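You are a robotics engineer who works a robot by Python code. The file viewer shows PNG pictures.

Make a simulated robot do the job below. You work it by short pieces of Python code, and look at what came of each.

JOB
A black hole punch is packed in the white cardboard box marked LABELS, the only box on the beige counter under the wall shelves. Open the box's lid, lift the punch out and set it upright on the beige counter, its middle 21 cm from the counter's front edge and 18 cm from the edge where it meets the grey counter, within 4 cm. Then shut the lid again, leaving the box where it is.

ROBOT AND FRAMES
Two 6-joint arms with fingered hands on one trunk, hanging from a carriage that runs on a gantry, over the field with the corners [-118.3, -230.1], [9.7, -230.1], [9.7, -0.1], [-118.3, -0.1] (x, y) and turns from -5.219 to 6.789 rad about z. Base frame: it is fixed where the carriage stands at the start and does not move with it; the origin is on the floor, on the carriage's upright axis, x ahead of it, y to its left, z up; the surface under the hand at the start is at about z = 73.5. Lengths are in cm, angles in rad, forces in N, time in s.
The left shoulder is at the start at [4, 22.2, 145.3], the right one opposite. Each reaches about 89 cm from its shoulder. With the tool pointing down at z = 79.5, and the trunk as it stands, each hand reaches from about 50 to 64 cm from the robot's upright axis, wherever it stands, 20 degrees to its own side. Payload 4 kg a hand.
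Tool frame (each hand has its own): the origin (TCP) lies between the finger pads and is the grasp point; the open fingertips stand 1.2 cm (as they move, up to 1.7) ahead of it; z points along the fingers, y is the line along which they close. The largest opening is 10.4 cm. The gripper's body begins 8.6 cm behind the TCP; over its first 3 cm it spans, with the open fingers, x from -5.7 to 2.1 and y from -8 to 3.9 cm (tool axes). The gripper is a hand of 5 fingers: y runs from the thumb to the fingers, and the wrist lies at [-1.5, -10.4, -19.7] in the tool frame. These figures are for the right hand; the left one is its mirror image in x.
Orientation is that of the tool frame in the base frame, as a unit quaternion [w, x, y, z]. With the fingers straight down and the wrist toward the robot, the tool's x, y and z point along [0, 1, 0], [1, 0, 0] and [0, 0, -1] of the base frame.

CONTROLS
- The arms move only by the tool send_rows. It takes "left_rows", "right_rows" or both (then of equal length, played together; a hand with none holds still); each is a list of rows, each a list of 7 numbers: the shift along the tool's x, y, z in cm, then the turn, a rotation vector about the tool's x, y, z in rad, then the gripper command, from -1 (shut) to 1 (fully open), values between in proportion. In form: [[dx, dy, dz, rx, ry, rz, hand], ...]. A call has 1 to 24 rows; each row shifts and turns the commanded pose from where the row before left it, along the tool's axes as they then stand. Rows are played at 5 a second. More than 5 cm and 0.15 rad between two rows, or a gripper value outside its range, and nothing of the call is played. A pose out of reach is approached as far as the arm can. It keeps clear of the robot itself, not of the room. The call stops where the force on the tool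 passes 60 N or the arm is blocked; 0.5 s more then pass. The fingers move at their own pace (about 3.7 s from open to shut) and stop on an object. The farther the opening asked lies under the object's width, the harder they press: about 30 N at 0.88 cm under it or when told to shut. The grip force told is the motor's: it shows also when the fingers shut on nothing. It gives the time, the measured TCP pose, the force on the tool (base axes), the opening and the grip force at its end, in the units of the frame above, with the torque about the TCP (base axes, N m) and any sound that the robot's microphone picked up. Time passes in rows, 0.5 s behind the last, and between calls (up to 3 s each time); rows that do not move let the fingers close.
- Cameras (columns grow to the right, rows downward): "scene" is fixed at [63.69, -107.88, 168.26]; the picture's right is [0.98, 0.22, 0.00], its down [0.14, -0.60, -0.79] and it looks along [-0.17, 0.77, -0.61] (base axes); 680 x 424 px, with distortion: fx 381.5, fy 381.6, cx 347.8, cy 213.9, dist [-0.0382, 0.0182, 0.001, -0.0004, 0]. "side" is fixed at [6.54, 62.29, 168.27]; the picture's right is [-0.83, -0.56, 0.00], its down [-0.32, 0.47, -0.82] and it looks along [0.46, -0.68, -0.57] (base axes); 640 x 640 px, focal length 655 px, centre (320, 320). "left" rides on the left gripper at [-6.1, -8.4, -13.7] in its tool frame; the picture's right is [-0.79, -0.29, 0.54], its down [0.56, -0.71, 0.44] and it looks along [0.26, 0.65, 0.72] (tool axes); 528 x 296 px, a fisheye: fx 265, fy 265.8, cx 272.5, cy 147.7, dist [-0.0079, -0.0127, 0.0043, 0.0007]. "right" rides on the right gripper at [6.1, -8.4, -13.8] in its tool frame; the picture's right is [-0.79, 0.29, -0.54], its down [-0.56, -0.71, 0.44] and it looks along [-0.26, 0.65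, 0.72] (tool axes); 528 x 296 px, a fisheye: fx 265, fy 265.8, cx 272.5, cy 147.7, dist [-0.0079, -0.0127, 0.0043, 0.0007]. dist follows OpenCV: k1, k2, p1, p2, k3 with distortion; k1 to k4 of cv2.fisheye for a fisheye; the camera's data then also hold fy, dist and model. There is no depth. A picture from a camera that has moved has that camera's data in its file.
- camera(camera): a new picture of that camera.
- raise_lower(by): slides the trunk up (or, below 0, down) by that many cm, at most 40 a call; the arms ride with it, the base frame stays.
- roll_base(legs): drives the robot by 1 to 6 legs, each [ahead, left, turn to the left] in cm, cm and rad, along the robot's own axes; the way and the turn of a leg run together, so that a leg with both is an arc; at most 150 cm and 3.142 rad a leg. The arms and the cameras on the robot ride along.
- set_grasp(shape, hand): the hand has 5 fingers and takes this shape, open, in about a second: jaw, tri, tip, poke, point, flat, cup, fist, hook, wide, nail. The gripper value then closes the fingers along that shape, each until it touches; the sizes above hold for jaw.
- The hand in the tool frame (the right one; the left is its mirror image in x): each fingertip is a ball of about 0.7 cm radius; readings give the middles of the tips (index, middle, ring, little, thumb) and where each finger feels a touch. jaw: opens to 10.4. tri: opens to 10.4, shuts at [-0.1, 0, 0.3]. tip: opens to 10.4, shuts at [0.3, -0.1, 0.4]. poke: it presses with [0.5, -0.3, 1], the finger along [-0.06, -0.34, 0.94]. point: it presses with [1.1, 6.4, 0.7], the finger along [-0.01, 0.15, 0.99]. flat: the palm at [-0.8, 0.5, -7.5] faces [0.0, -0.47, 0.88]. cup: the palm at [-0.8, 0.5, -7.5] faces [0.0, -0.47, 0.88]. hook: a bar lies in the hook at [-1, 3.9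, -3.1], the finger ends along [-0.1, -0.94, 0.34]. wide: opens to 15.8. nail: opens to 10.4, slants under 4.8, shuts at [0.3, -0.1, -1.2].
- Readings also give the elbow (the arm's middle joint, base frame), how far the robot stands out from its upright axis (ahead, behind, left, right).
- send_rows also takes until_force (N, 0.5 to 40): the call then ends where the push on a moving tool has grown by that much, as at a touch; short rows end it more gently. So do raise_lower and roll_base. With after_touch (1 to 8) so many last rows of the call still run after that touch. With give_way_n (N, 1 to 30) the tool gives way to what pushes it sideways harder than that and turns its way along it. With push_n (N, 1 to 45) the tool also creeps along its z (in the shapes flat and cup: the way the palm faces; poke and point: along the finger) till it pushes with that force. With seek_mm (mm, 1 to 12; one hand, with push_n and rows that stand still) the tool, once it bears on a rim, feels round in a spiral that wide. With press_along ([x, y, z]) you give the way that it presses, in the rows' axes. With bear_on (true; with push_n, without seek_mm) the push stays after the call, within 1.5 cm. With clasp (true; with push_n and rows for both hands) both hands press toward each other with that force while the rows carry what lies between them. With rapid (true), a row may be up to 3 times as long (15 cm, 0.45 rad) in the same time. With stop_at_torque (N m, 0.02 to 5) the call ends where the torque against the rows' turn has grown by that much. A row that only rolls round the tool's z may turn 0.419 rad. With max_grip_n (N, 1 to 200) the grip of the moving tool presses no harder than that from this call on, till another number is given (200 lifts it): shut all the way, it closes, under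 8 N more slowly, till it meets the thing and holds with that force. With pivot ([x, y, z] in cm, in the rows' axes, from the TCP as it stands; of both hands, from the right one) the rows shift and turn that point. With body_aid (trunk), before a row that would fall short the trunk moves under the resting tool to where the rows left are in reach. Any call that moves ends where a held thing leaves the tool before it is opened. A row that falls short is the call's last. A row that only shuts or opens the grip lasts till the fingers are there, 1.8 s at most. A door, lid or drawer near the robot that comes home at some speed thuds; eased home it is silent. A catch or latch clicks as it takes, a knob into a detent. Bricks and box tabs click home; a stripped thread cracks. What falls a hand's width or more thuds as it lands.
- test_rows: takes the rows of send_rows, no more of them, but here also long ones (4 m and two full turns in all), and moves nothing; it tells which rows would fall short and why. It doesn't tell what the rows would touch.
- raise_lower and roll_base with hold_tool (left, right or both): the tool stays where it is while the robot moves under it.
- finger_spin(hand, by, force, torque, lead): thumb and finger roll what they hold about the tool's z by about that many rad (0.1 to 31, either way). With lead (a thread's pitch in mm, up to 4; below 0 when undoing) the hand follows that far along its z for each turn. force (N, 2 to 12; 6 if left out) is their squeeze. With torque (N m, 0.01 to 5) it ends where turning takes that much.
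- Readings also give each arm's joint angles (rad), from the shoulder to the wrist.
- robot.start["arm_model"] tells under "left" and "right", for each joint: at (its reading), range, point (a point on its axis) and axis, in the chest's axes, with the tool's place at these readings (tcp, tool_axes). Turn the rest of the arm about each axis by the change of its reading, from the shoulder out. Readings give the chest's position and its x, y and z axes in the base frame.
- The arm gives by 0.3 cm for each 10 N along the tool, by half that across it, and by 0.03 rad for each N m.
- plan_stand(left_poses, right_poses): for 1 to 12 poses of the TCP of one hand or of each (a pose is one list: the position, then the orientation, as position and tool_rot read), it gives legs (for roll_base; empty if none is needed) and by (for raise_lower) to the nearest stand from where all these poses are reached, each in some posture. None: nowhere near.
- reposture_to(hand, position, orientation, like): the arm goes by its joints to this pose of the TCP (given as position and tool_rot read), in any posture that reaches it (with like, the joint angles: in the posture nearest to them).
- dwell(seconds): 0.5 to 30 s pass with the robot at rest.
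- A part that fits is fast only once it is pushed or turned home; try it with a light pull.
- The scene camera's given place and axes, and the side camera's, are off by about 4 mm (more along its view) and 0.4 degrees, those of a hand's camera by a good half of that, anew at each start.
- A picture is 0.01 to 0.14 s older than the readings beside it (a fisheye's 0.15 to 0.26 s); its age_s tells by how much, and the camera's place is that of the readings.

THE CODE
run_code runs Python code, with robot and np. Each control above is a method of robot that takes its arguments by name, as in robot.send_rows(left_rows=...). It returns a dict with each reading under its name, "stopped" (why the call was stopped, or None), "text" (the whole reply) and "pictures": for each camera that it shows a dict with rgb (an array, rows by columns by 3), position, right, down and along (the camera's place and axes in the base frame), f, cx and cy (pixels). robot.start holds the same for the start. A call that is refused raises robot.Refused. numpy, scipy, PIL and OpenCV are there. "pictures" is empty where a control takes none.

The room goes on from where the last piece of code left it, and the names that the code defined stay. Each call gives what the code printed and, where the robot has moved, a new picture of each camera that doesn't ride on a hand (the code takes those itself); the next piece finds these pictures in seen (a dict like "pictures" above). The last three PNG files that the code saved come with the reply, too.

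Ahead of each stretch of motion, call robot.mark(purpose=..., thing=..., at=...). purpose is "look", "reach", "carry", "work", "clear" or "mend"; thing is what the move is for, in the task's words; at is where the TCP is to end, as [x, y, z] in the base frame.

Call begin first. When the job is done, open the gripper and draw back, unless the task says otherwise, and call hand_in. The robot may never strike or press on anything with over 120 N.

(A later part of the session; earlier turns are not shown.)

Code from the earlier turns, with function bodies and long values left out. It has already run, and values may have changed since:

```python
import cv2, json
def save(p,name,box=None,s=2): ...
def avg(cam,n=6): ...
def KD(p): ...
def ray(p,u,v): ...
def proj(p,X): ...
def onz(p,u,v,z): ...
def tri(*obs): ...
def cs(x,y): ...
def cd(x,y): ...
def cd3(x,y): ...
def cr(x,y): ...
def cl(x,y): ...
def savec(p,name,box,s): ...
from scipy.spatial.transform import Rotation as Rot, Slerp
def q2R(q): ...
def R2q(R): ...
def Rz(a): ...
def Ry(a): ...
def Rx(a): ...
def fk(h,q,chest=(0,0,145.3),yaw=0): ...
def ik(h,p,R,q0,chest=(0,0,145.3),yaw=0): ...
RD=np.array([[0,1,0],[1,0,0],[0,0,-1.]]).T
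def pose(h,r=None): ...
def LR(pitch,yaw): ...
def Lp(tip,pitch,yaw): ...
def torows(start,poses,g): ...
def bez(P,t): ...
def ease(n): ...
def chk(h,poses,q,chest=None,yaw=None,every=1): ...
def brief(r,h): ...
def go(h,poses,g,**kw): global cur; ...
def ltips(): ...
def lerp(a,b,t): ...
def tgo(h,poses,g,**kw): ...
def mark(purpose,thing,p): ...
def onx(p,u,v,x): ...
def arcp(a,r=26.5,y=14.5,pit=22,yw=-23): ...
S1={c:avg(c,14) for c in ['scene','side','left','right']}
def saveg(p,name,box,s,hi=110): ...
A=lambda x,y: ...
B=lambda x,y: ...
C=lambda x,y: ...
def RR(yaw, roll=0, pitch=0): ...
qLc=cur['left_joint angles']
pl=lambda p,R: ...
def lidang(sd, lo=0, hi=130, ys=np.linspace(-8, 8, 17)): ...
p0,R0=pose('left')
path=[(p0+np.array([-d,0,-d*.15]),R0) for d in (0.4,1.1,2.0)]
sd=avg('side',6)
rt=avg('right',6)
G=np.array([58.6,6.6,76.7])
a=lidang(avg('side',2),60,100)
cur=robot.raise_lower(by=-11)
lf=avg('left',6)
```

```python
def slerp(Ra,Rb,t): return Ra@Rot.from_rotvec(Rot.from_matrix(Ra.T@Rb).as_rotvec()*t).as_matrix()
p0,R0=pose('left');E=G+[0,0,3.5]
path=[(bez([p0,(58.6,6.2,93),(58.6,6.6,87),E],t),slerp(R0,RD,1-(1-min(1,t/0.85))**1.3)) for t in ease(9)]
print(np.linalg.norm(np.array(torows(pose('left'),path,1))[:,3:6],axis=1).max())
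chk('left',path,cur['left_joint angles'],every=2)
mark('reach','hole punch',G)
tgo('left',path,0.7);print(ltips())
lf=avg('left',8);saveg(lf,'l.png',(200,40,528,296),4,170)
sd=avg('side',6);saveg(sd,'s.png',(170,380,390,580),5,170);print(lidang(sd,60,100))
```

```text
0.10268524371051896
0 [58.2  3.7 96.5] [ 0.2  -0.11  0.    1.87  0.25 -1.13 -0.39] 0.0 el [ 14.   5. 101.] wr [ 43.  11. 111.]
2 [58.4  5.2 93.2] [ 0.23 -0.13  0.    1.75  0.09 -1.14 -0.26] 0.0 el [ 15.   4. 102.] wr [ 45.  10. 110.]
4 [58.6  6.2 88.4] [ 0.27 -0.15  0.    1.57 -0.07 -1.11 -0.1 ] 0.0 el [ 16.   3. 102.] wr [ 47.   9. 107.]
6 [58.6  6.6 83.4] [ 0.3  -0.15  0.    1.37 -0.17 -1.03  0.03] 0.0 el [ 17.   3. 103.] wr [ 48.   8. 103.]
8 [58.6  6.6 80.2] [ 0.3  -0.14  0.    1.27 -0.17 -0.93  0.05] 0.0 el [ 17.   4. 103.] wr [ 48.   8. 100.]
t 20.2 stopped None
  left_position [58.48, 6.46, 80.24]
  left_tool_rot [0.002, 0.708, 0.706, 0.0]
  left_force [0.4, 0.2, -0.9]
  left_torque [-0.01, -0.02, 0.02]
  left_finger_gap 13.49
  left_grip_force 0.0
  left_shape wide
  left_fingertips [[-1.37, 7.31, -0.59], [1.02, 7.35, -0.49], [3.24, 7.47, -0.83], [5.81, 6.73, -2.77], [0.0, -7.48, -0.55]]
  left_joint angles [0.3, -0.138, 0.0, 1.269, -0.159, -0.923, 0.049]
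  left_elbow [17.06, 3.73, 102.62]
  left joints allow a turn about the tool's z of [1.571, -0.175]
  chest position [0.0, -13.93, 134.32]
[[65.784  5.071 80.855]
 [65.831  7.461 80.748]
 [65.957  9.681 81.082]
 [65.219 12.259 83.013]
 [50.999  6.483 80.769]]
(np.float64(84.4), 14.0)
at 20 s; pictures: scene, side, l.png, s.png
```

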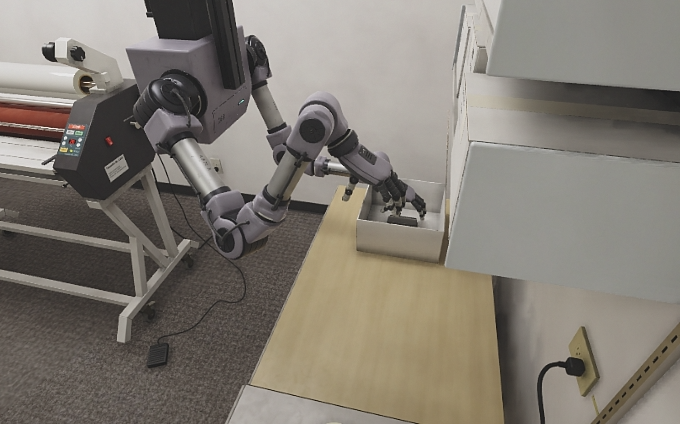

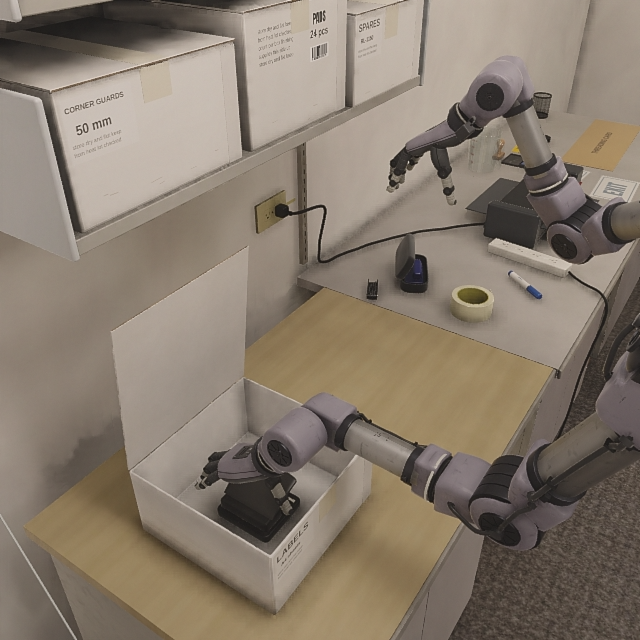

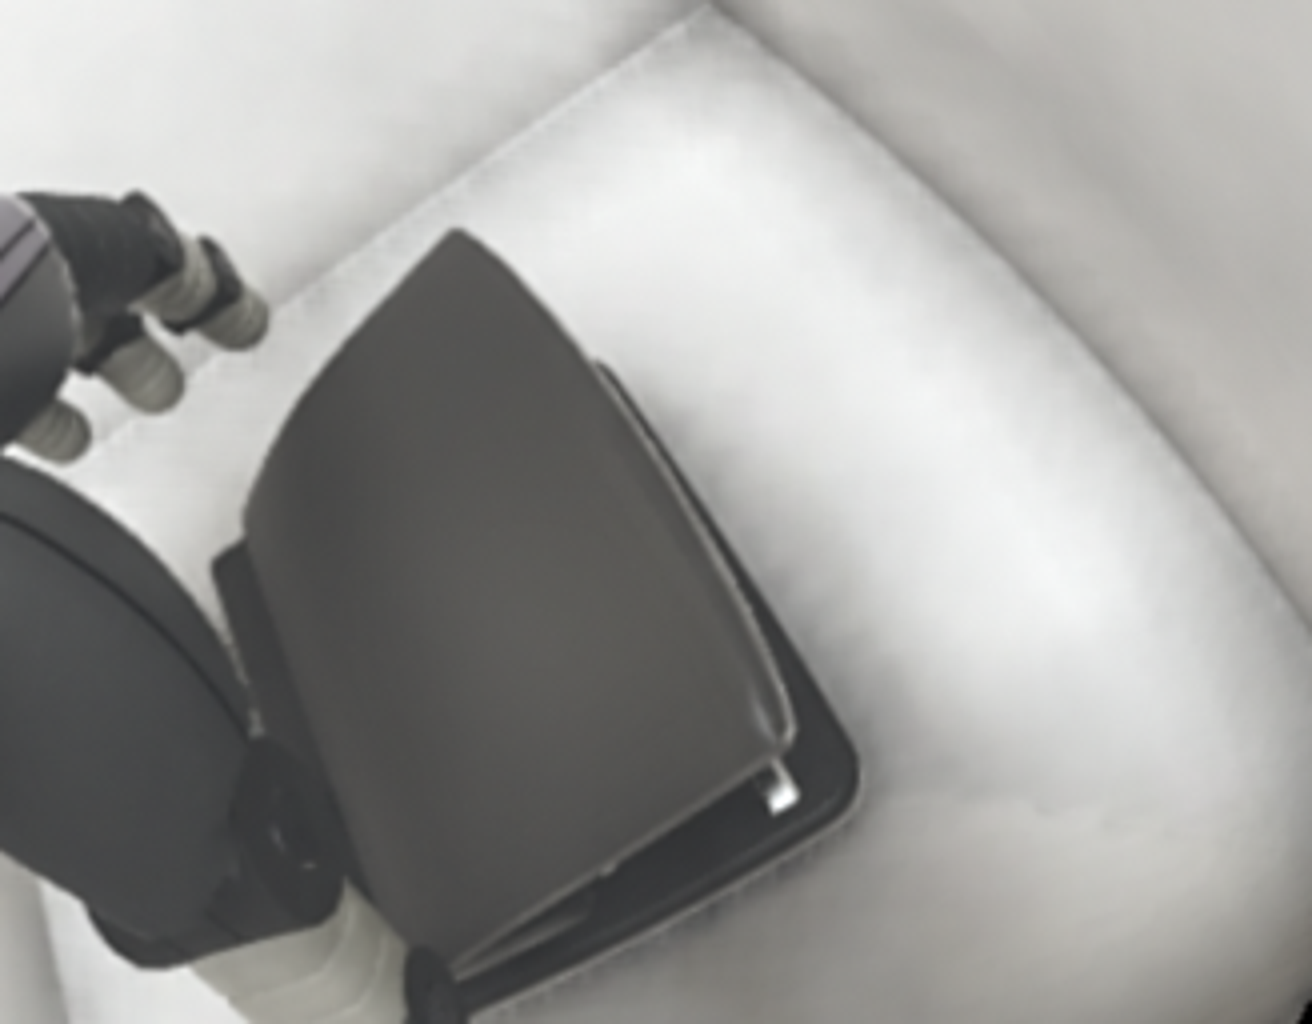

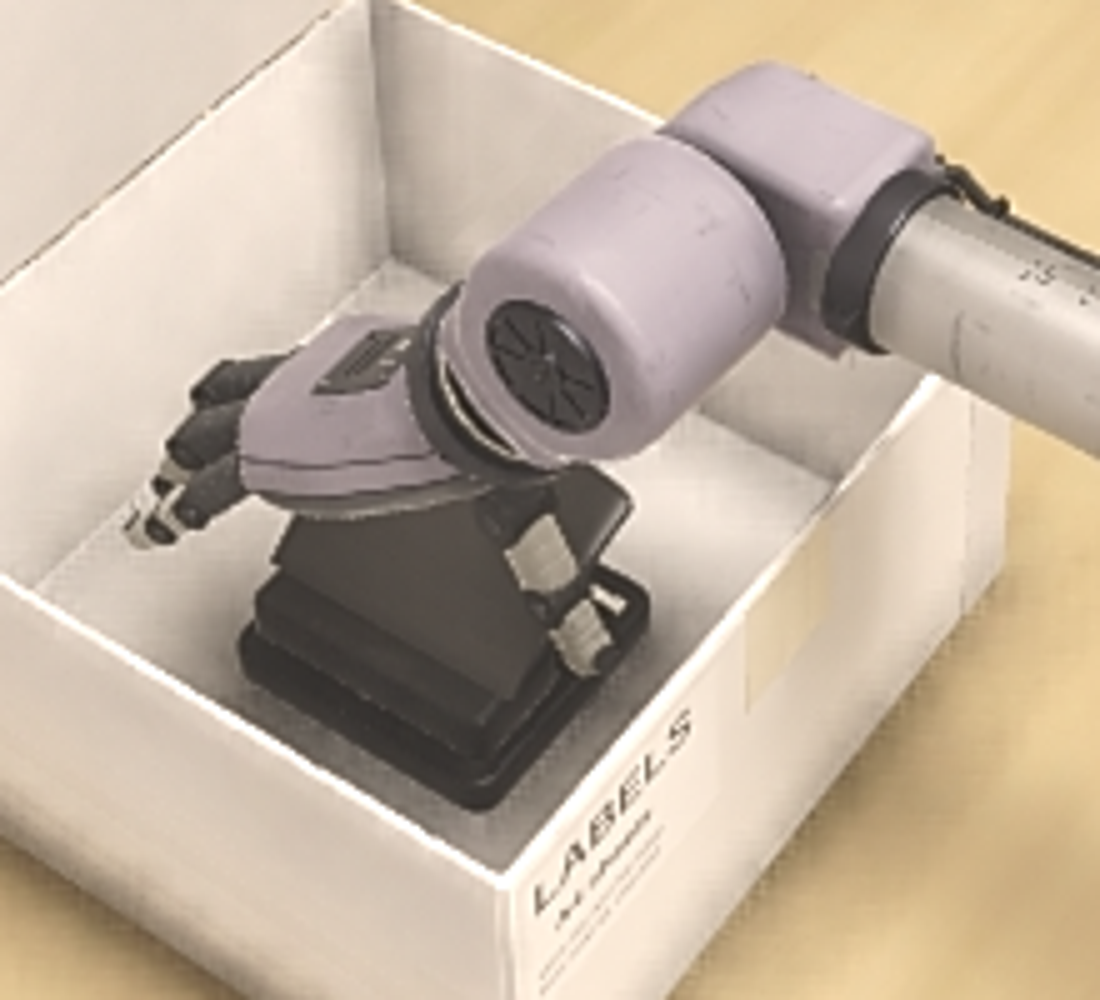

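```python
l2=lf;s1=S1['side'];l1=S1['left']
A=lambda x,y:(s1,210+x/10-.5,445+y/10-.5)
B=lambda x,y:(l1,410+x/10-.5,200+y/10-.5)
D=lambda x,y:(l2,200+x/4-.5,40+y/4-.5)
print('lever top back',tri(A(390,100),B(378,95),D(455,230)))
print('lever top front',tri(A(862,352),B(906,352),D(788,750)))
print('lever low back',tri(A(145,470),B(152,535),D(245,530)))
print('white front end',tri(A(840,567),B(872,527),D(785,800)))
print('head corner back',tri(A(115,545),B(122,610),D(212,565)))
print([onx(*D(*u),53.4).round(2) for u in [(700,808),(600,868),(520,920),(455,970)]])
print([onx(*D(*u),63.8).round(2) for u in [(400,285),(340,345),(290,415),(255,480)]])
print([onx(*D(*u),53.1).round(2) for u in [(820,820),(500,995),(820,838),(500,1012)]])
```

```text
lever top back (array([64.33,  0.64, 80.34]), [0.12, 0.17, 0.21])
lever top front (array([53.57,  0.67, 80.6 ]), [0.05, 0.43, 0.48])
lever low back (array([64.04,  7.95, 77.48]), [0.17, 0.38, 0.5])
white front end (array([53.81,  1.25, 75.4 ]), [0.02, 0.27, 0.28])
head corner back (array([63.82,  9.16, 77.07]), [0.1, 0.34, 0.3])
[array([53.4 ,  2.15, 78.96]), array([53.4 ,  3.86, 78.77]), array([53.4 ,  5.51, 78.1 ]), array([53.4 ,  7.4 , 76.67])]
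[array([63.8 ,  2.14, 80.28]), array([63.8 ,  3.74, 79.93]), array([63.8 ,  5.45, 79.16]), array([63.8 ,  7.05, 78.18])]
[array([53.1 ,  0.9 , 73.94]), array([53.1 ,  7.93, 73.67]), array([53.1 ,  1.13, 71.8 ]), array([53.1 ,  8.99, 71.25])]
at 20 s; pictures: none, as the robot has not moved
```

```python
G=np.array([58.85,6.8,76.55]);p0,R0=pose('left')
path=[(lerp(p0,G,t),RD) for t in (0.3,0.65,0.9,1.0)]
mark('reach','hole punch',G)
tgo('left',path,[0.68,0.64,0.6,0.55],until_force=6);print(ltips())
assert cur['stopped'] is None
cur=robot.send_rows(left_rows=[[0,0,0,0,0,0,-1]],max_grip_n=25);brief(cur,'left');print(ltips())
def touches():
    p,R=pose('left');return [None if t is None else (p+R@t).round(1) for t in cur.get('left_touch',[])]
print(touches())
lf=avg('left',4);saveg(lf,'l.png',(200,0,528,296),4,170)
sd=avg('side',4);saveg(sd,'s.png',(170,380,390,580),5,170)
```

```text
t 22.2 stopped None
  left_position [58.93, 6.96, 76.47]
  left_tool_rot [-0.001, 0.706, 0.709, 0.0]
  left_force [-0.8, 0.4, 1.2]
  left_torque [-0.02, 0.01, -0.02]
  left_finger_gap 12.41
  left_grip_force 4.4
  left_shape wide
  left_fingertips [[-1.23, 6.85, -0.3], [1.02, 6.8, -0.2], [3.24, 6.77, -0.46], [5.64, 6.25, -2.41], [0.0, -6.69, -0.32]]
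  left_touch [None, None, None, None, [-0.41, -5.46, -2.52]]
  left_joint angles [0.332, -0.12, 0.0, 1.101, -0.168, -0.792, 0.082]
  left_elbow [17.9, 4.22, 102.96]
  left joints allow a turn about the tool's z of [1.222, -1.396]
  chest position [-0.01, -13.92, 134.32]
[[65.786  5.759 76.759]
 [65.726  8.009 76.662]
 [65.687 10.228 76.925]
 [65.159 12.623 78.879]
 [52.241  6.931 76.799]]
t 22.9 stopped None
  left_position [58.97, 6.96, 76.52]
  left_tool_rot [0.0, 0.706, 0.709, 0.0]
  left_force [-1.6, 0.7, 2.5]
  left_mean force [-1.42, 0.53, 2.07]
  left_torque [0.0, -0.01, 0.01]
  left_finger_gap 11.97
  left_grip_force 4.5
  left_shape wide
  left_fingertips [[-1.23, 6.61, -0.18], [1.04, 6.67, 0.03], [3.1, 6.18, -0.09], [5.51, 5.63, -1.99], [0.02, -6.28, -0.26]]
  left_touch [[-1.36, 5.28, -2.99], None, None, None, [-0.33, -5.48, -2.38]]
  left_joint angles [0.33, -0.12, 0.0, 1.103, -0.166, -0.792, 0.08]
  left_elbow [17.9, 4.22, 102.96]
  left joints allow a turn about the tool's z of [1.222, -1.396]
  chest position [0.0, -13.91, 134.32]
[[65.585  5.758 76.7  ]
 [65.636  8.028 76.49 ]
 [65.137 10.086 76.61 ]
 [64.577 12.494 78.51 ]
 [52.69   6.953 76.78 ]]
[array([64.3,  5.6, 79.5]), None, None, None, array([53.5,  6.6, 78.9])]
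at 23 s; pictures: scene, side, l.png, s.png
```

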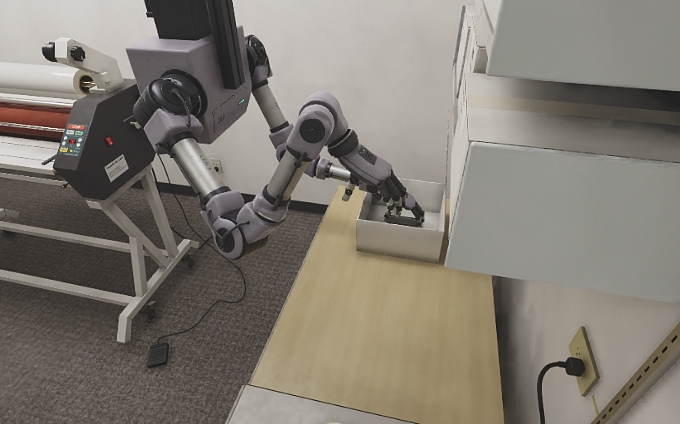

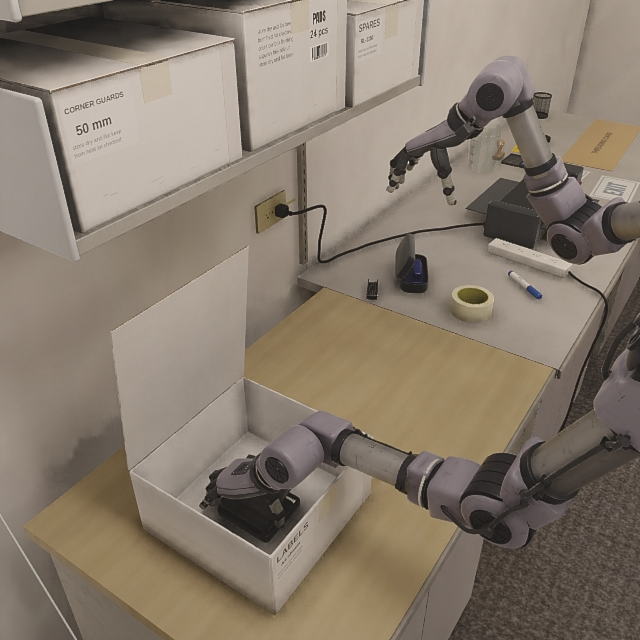

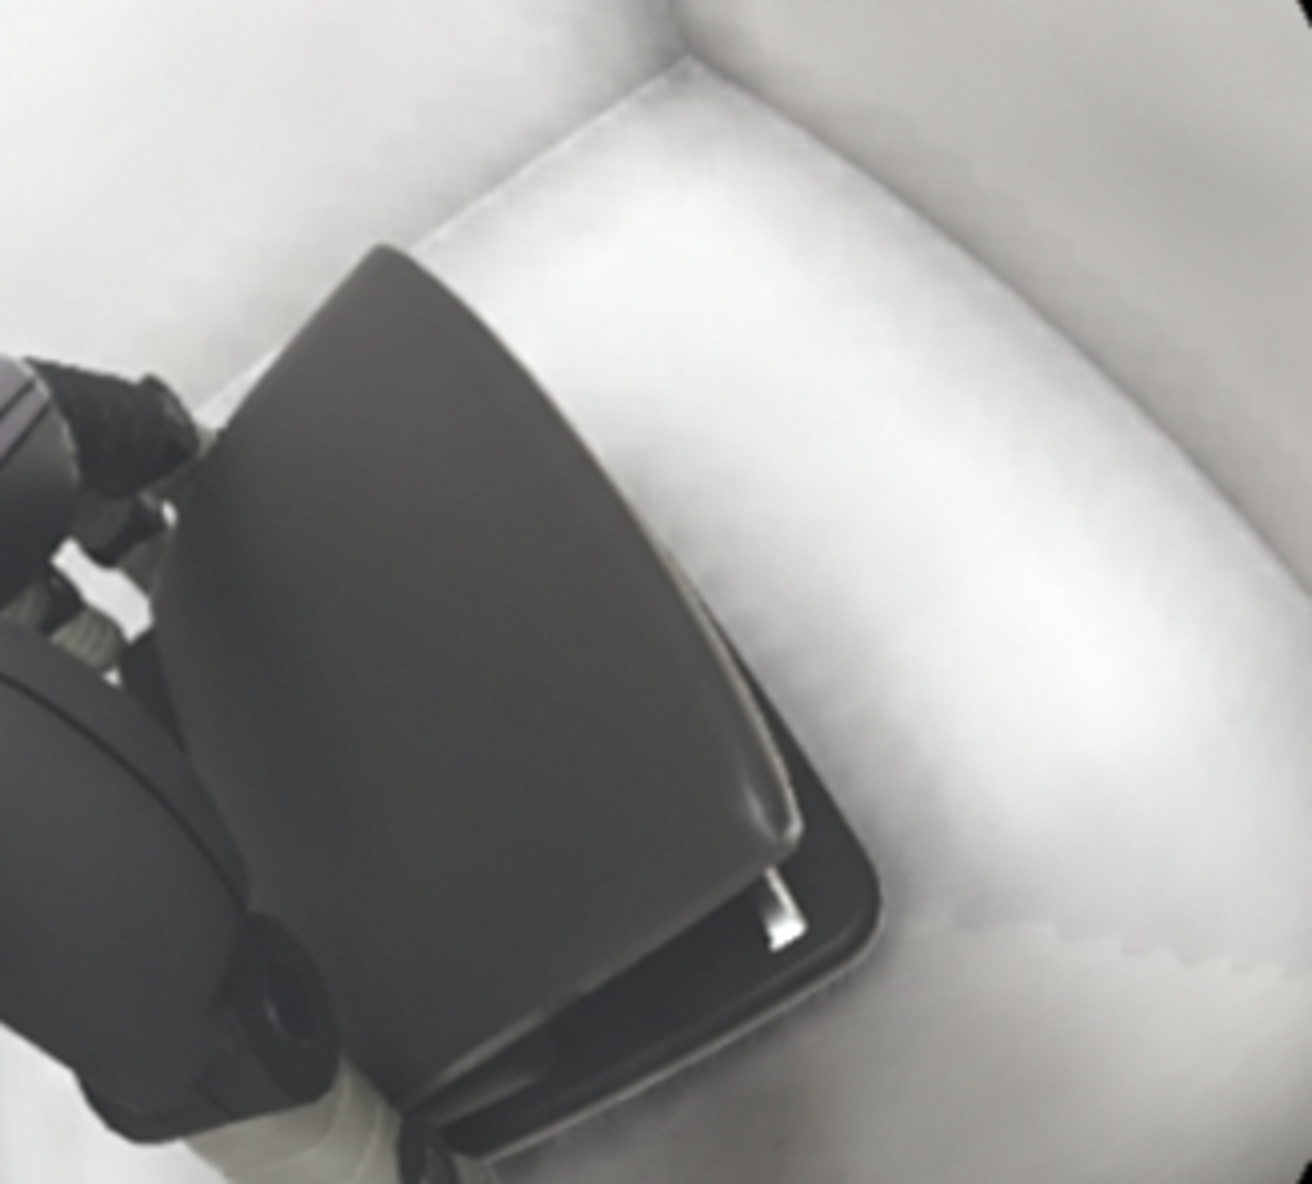

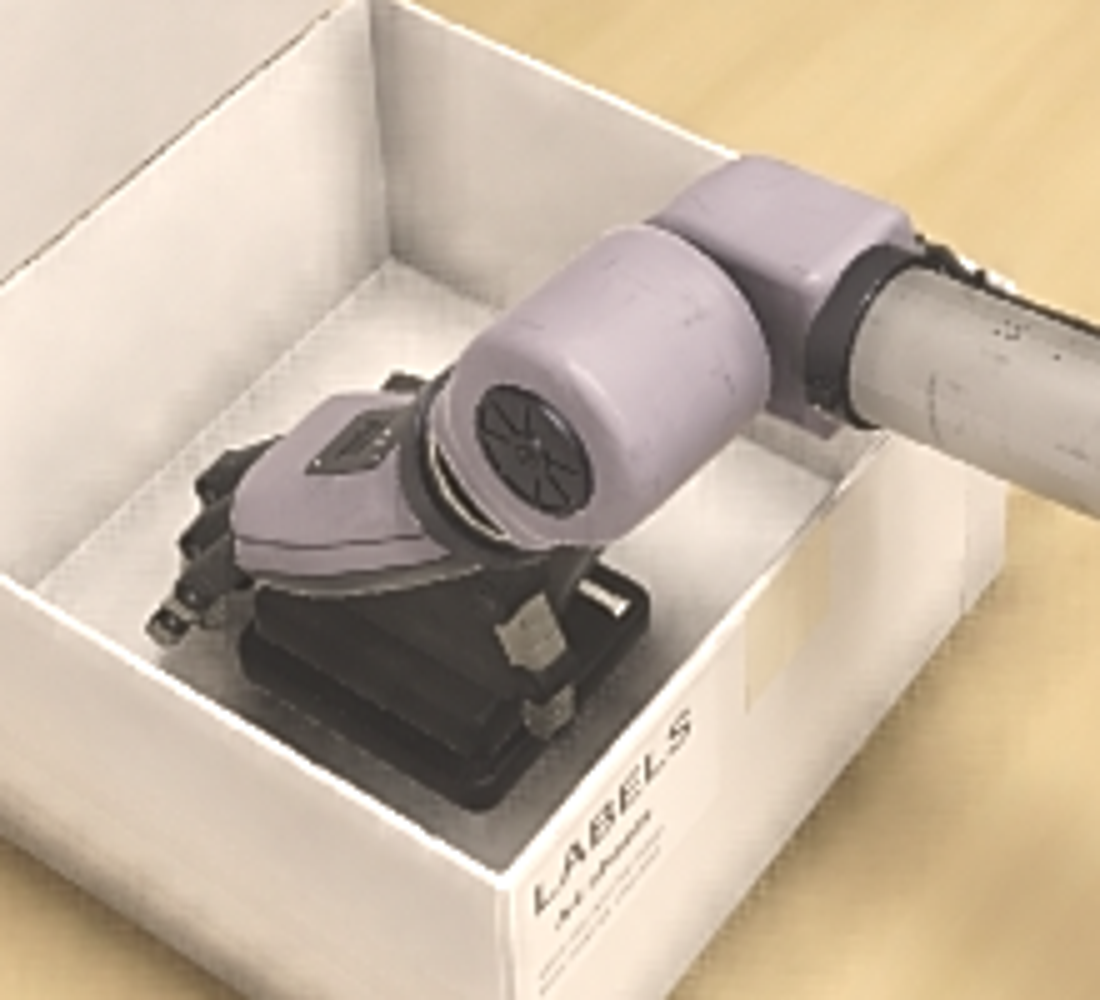

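```python
cur=robot.send_rows(left_rows=[[0,0,0,0,0,0,-1]]*3);brief(cur,'left');print(ltips());print(touches())
lf=avg('left',4);saveg(lf,'l.png',(200,0,528,296),4,170)
sd=avg('side',4);saveg(sd,'s.png',(170,380,390,580),5,170)
```

```text
t 23.6 stopped None
  left_position [58.92, 6.96, 76.5]
  left_tool_rot [-0.001, 0.706, 0.709, 0.0]
  left_force [-1.9, 1.0, 2.2]
  left_mean force [-1.77, 0.73, 2.52]
  left_torque [-0.05, 0.08, 0.02]
  left_finger_gap 11.96
  left_grip_force 5.0
  left_shape wide
  left_fingertips [[-1.24, 6.54, -0.2], [1.03, 6.42, -0.06], [3.1, 6.18, -0.09], [5.51, 5.63, -1.99], [0.05, -6.34, -0.12]]
  left_touch [[-1.28, 5.29, -3.06], None, None, None, [-0.34, -5.44, -2.39]]
  left_joint angles [0.33, -0.12, 0.0, 1.103, -0.166, -0.796, 0.08]
  left_elbow [17.9, 4.22, 102.96]
  left joints allow a turn about the tool's z of [1.222, -1.396]
  chest position [-0.01, -13.91, 134.32]
[[65.465  5.747 76.689]
 [65.336  8.017 76.552]
 [65.087 10.086 76.586]
 [64.529 12.491 78.49 ]
 [52.58   6.983 76.629]]
[array([64.2,  5.7, 79.6]), None, None, None, array([53.5,  6.6, 78.9])]
at 24 s; pictures: scene, side, l.png, s.png
```

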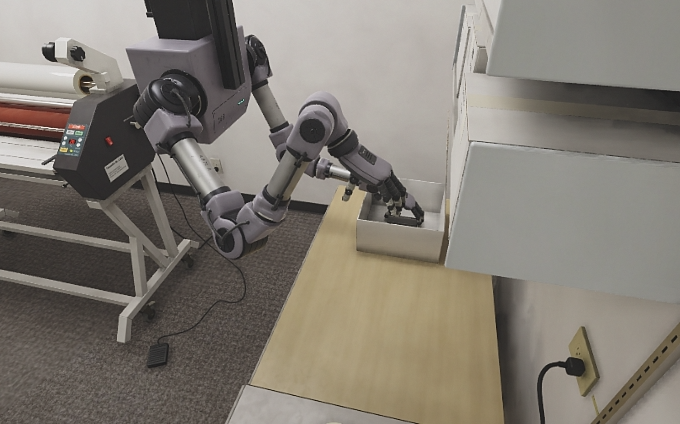

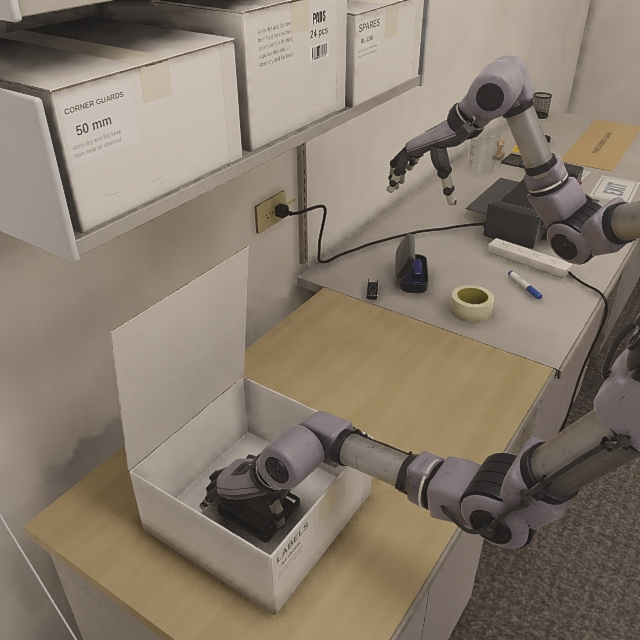

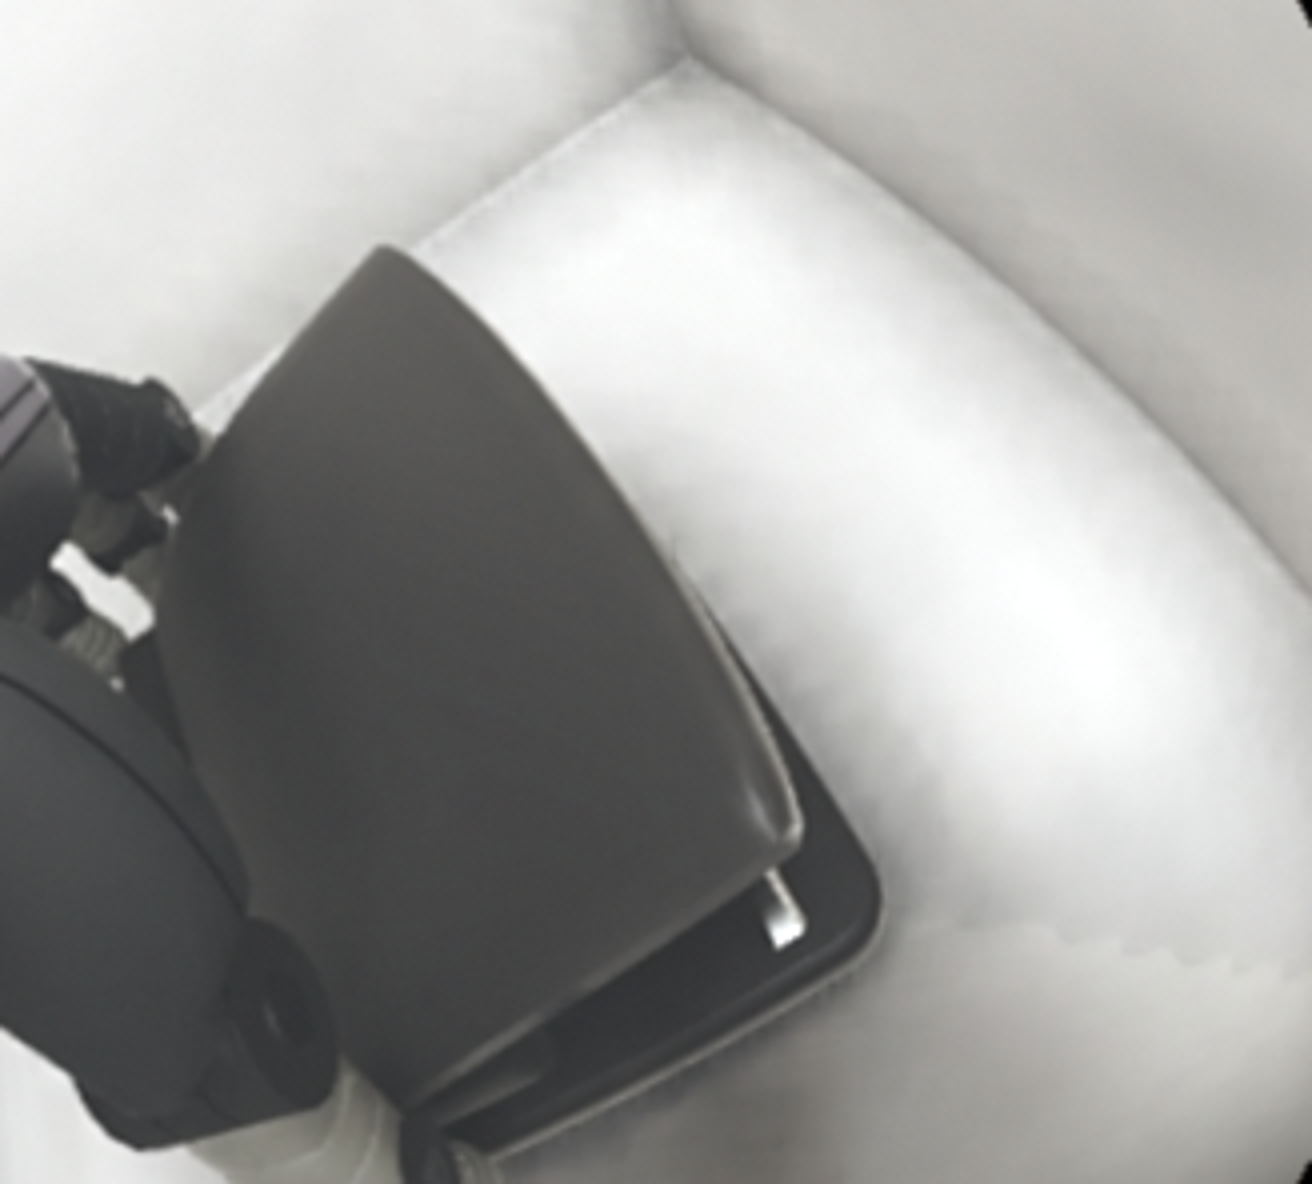

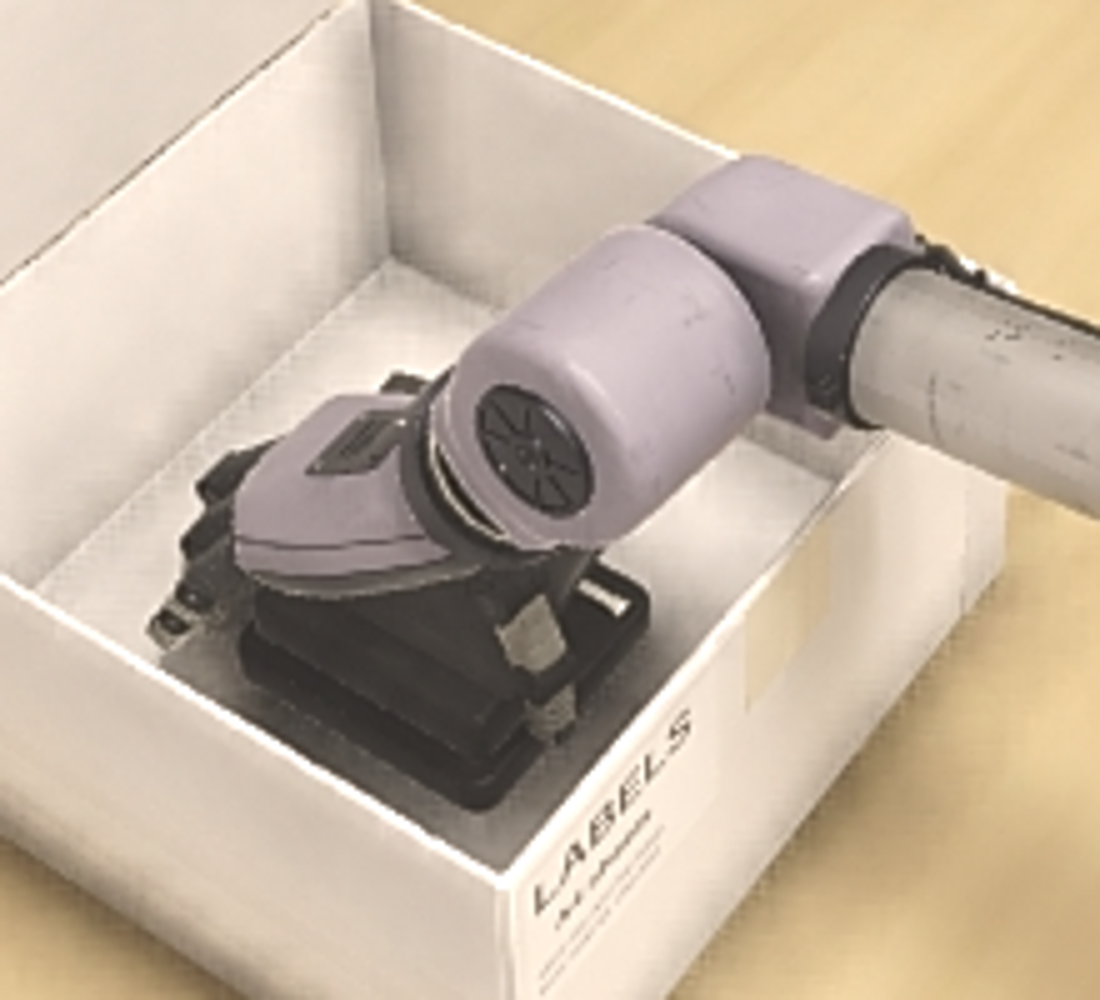

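```python
cur=robot.dwell(seconds=1.0);brief(cur,'left');print(ltips());print(touches())
```

```text
t 24.6 stopped None
  left_position [58.93, 6.96, 76.5]
  left_tool_rot [-0.001, 0.706, 0.709, 0.0]
  left_force [-1.0, 0.5, 1.1]
  left_mean force [-1.64, 0.57, 2.44]
  left_torque [-0.08, 0.02, -0.03]
  left_finger_gap 11.96
  left_grip_force 4.7
  left_shape wide
  left_fingertips [[-1.24, 6.54, -0.2], [1.03, 6.42, -0.06], [3.1, 6.18, -0.09], [5.51, 5.63, -1.99], [0.05, -6.34, -0.12]]
  left_touch [[-1.22, 5.34, -3.05], None, None, None, [-0.34, -5.37, -2.44]]
  left_joint angles [0.332, -0.12, 0.0, 1.103, -0.166, -0.796, 0.08]
  left_elbow [17.9, 4.22, 102.96]
  chest position [-0.01, -13.92, 134.32]
[[65.475  5.747 76.689]
 [65.346  8.017 76.552]
 [65.097 10.086 76.586]
 [64.539 12.491 78.49 ]
 [52.59   6.983 76.629]]
[array([64.3,  5.8, 79.5]), None, None, None, array([53.6,  6.6, 78.9])]
at 25 s; pictures: scene, side
```

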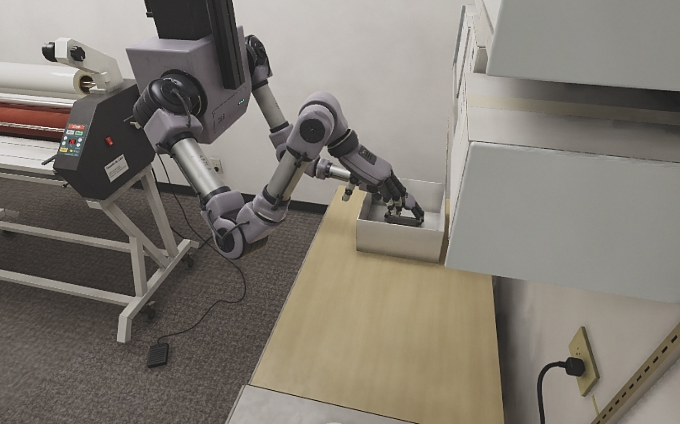

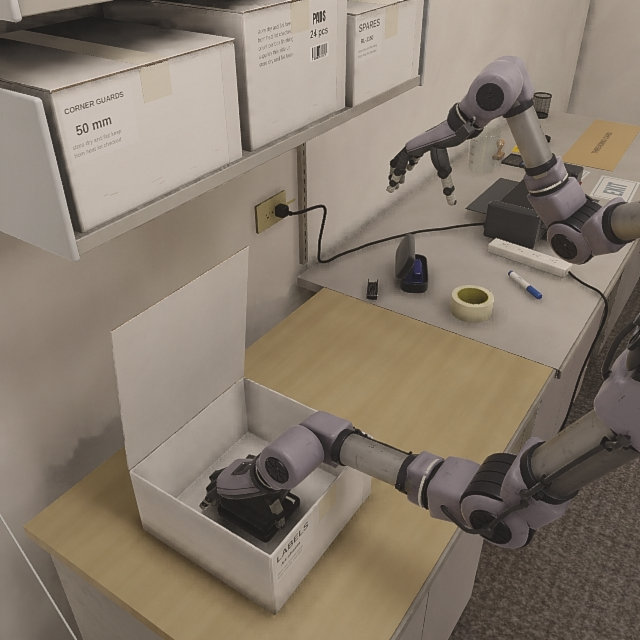

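```python
p0,R0=pose('left');Pg=p0.copy()
path=[(p0+np.array([-0.05,0,d]),R0) for d in (0.25,0.55,0.9,1.3)]
mark('carry','hole punch',[57,7,94])
tgo('left',path,-1);print(ltips());print(touches())
lf0=lf
lf=avg('left',4);saveg(lf,'l.png',(200,0,528,296),4,170)
sd=avg('side',4);saveg(sd,'s.png',(170,380,390,580),5,170)
```

```text
t 25.9 stopped None
  left_position [58.81, 6.99, 77.72]
  left_tool_rot [-0.001, 0.706, 0.709, 0.0]
  left_force [-2.7, 0.4, 0.2]
  left_torque [0.02, 0.06, 0.04]
  left_finger_gap 11.41
  left_grip_force 11.5
  left_shape wide
  left_fingertips [[-1.08, 6.28, 0.06], [0.96, 6.23, 0.07], [3.11, 5.93, 0.05], [5.48, 5.47, -1.92], [0.09, -5.93, 0.12]]
  left_touch [[-1.34, 5.41, -1.72], None, None, None, [0.0, -5.31, -0.85]]
  left_joint angles [0.321, -0.124, 0.0, 1.157, -0.164, -0.838, 0.073]
  left_elbow [17.64, 4.03, 102.77]
  left joints allow a turn about the tool's z of [1.396, -1.396]
  chest position [-0.03, -13.93, 134.32]
[[65.094  5.937 77.65 ]
 [65.036  7.977 77.643]
 [64.727 10.125 77.666]
 [64.259 12.49  79.64 ]
 [52.88   7.055 77.608]]
[array([64.2,  5.7, 79.4]), None, None, None, array([53.5,  7. , 78.6])]
at 26 s; pictures: scene, side, l.png, s.png
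```

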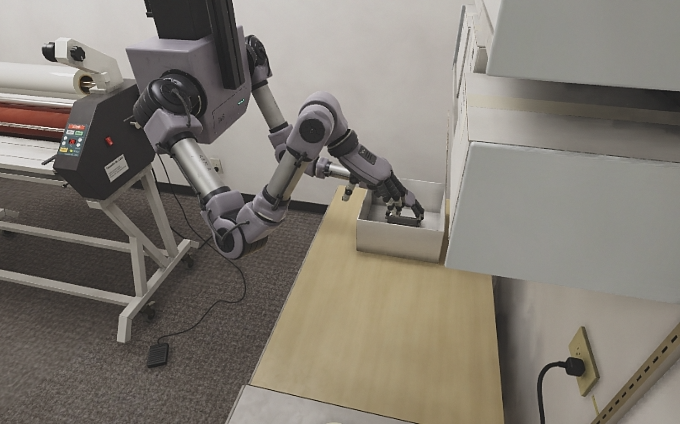

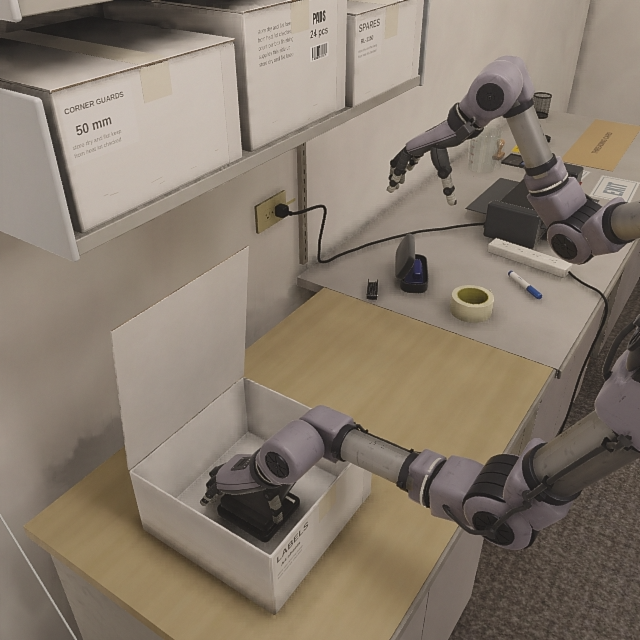

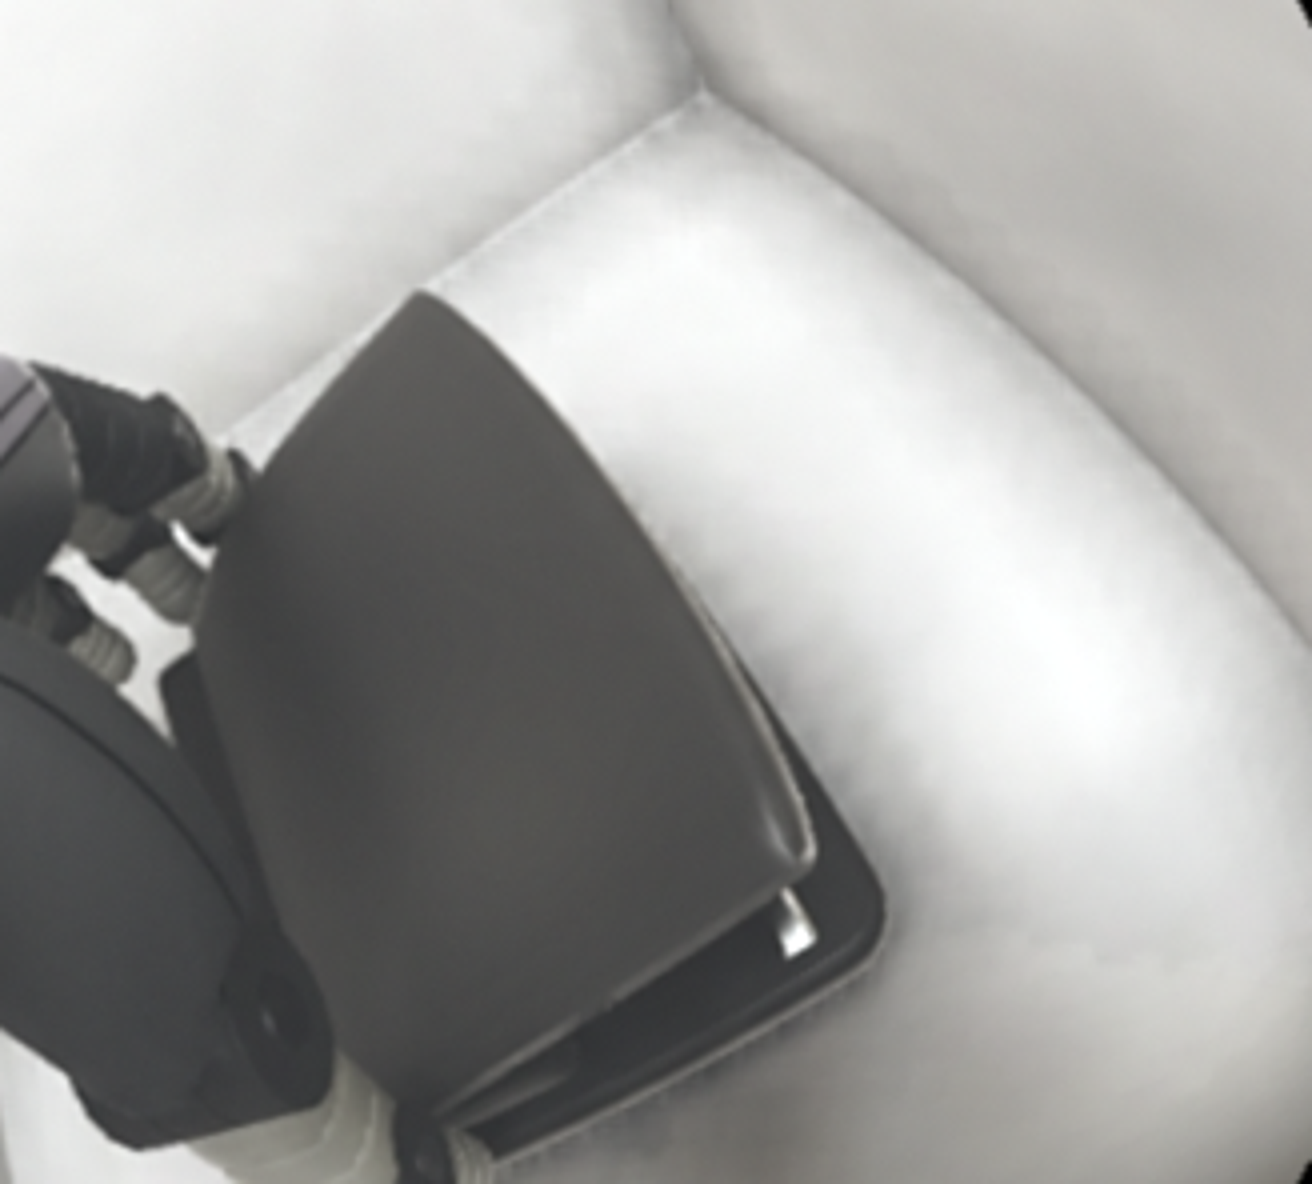

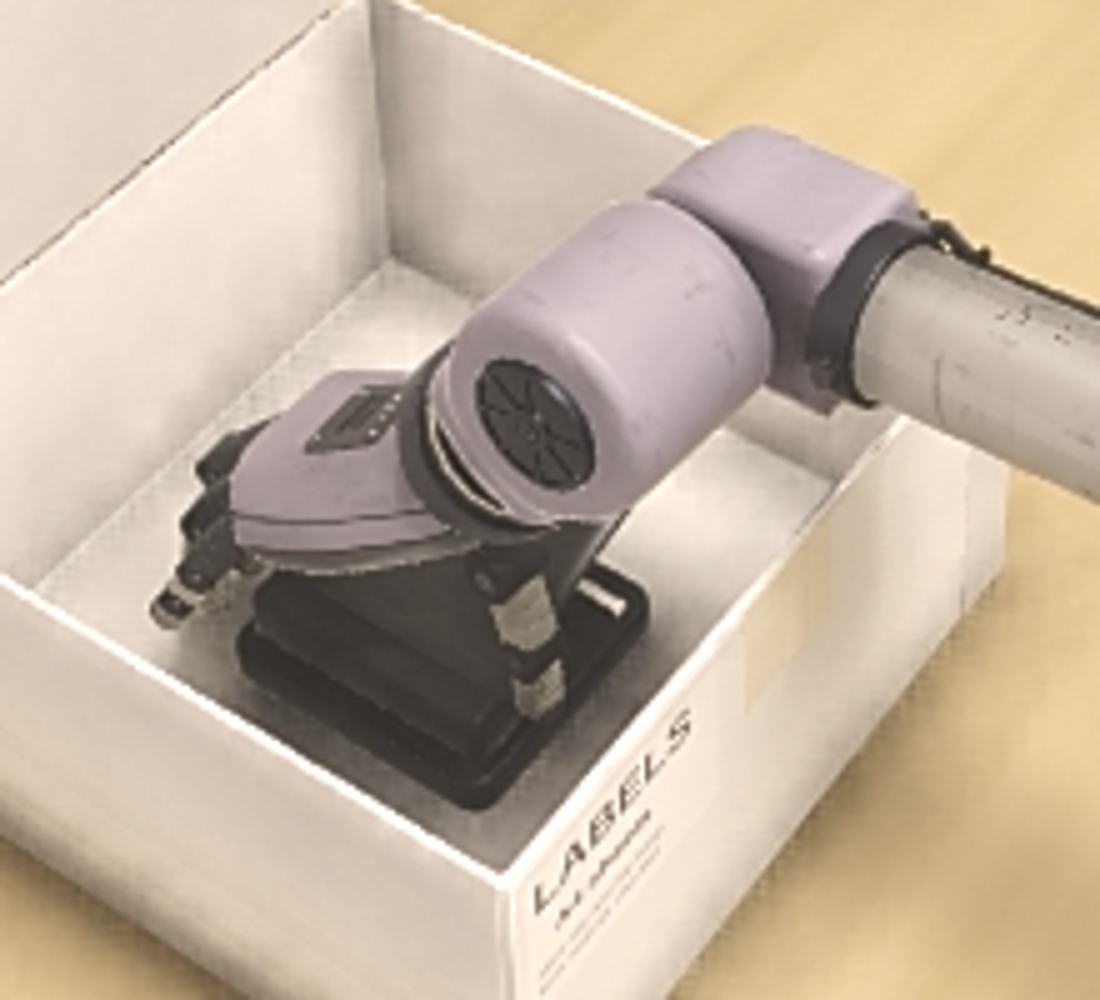

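```python
p0,R0=pose('left');Pg=p0.copy()
path=[(p0+np.array([-0.05,0,d]),R0) for d in (0.0,0.05,0.15,0.35,0.6,0.9)]
tgo('left',path,-1);print(ltips());print(touches())
lf1=lf
lf=avg('left',4);saveg(lf,'l.png',(200,0,528,296),4,170)
sd=avg('side',4);saveg(sd,'s.png',(170,380,390,580),5,170)
```

```text
t 27.6 stopped None
  left_position [58.74, 6.95, 78.55]
  left_tool_rot [-0.002, 0.706, 0.709, 0.0]
  left_force [0.5, 1.5, -1.8]
  left_torque [-0.04, 0.02, -0.04]
  left_finger_gap 10.01
  left_grip_force 24.9
  left_shape wide
  left_fingertips [[-1.04, 6.25, 0.14], [1.07, 6.01, 0.3], [3.1, 5.66, 0.09], [5.44, 5.41, -1.74], [0.08, -5.63, 0.2]]
  left_touch [[-1.34, 5.52, -1.18], [0.84, 5.6, 0.12], None, None, [0.04, -5.16, -0.61]]
  left_joint angles [0.316, -0.126, 0.0, 1.196, -0.162, -0.869, 0.065]
  left_elbow [17.48, 3.61, 103.02]
  left joints allow a turn about the tool's z of [1.396, -0.524]
  chest position [-0.02, -13.92, 134.32]
[[64.994  5.937 78.389]
 [64.745  8.046 78.236]
 [64.387 10.074 78.453]
 [64.132 12.408 80.29 ]
 [53.109  7.007 78.366]]
[array([64.3,  5.6, 79.7]), array([64.3,  7.8, 78.4]), None, None, array([53.6,  7. , 79.2])]
at 28 s; pictures: scene, side, l.png, s.png
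```

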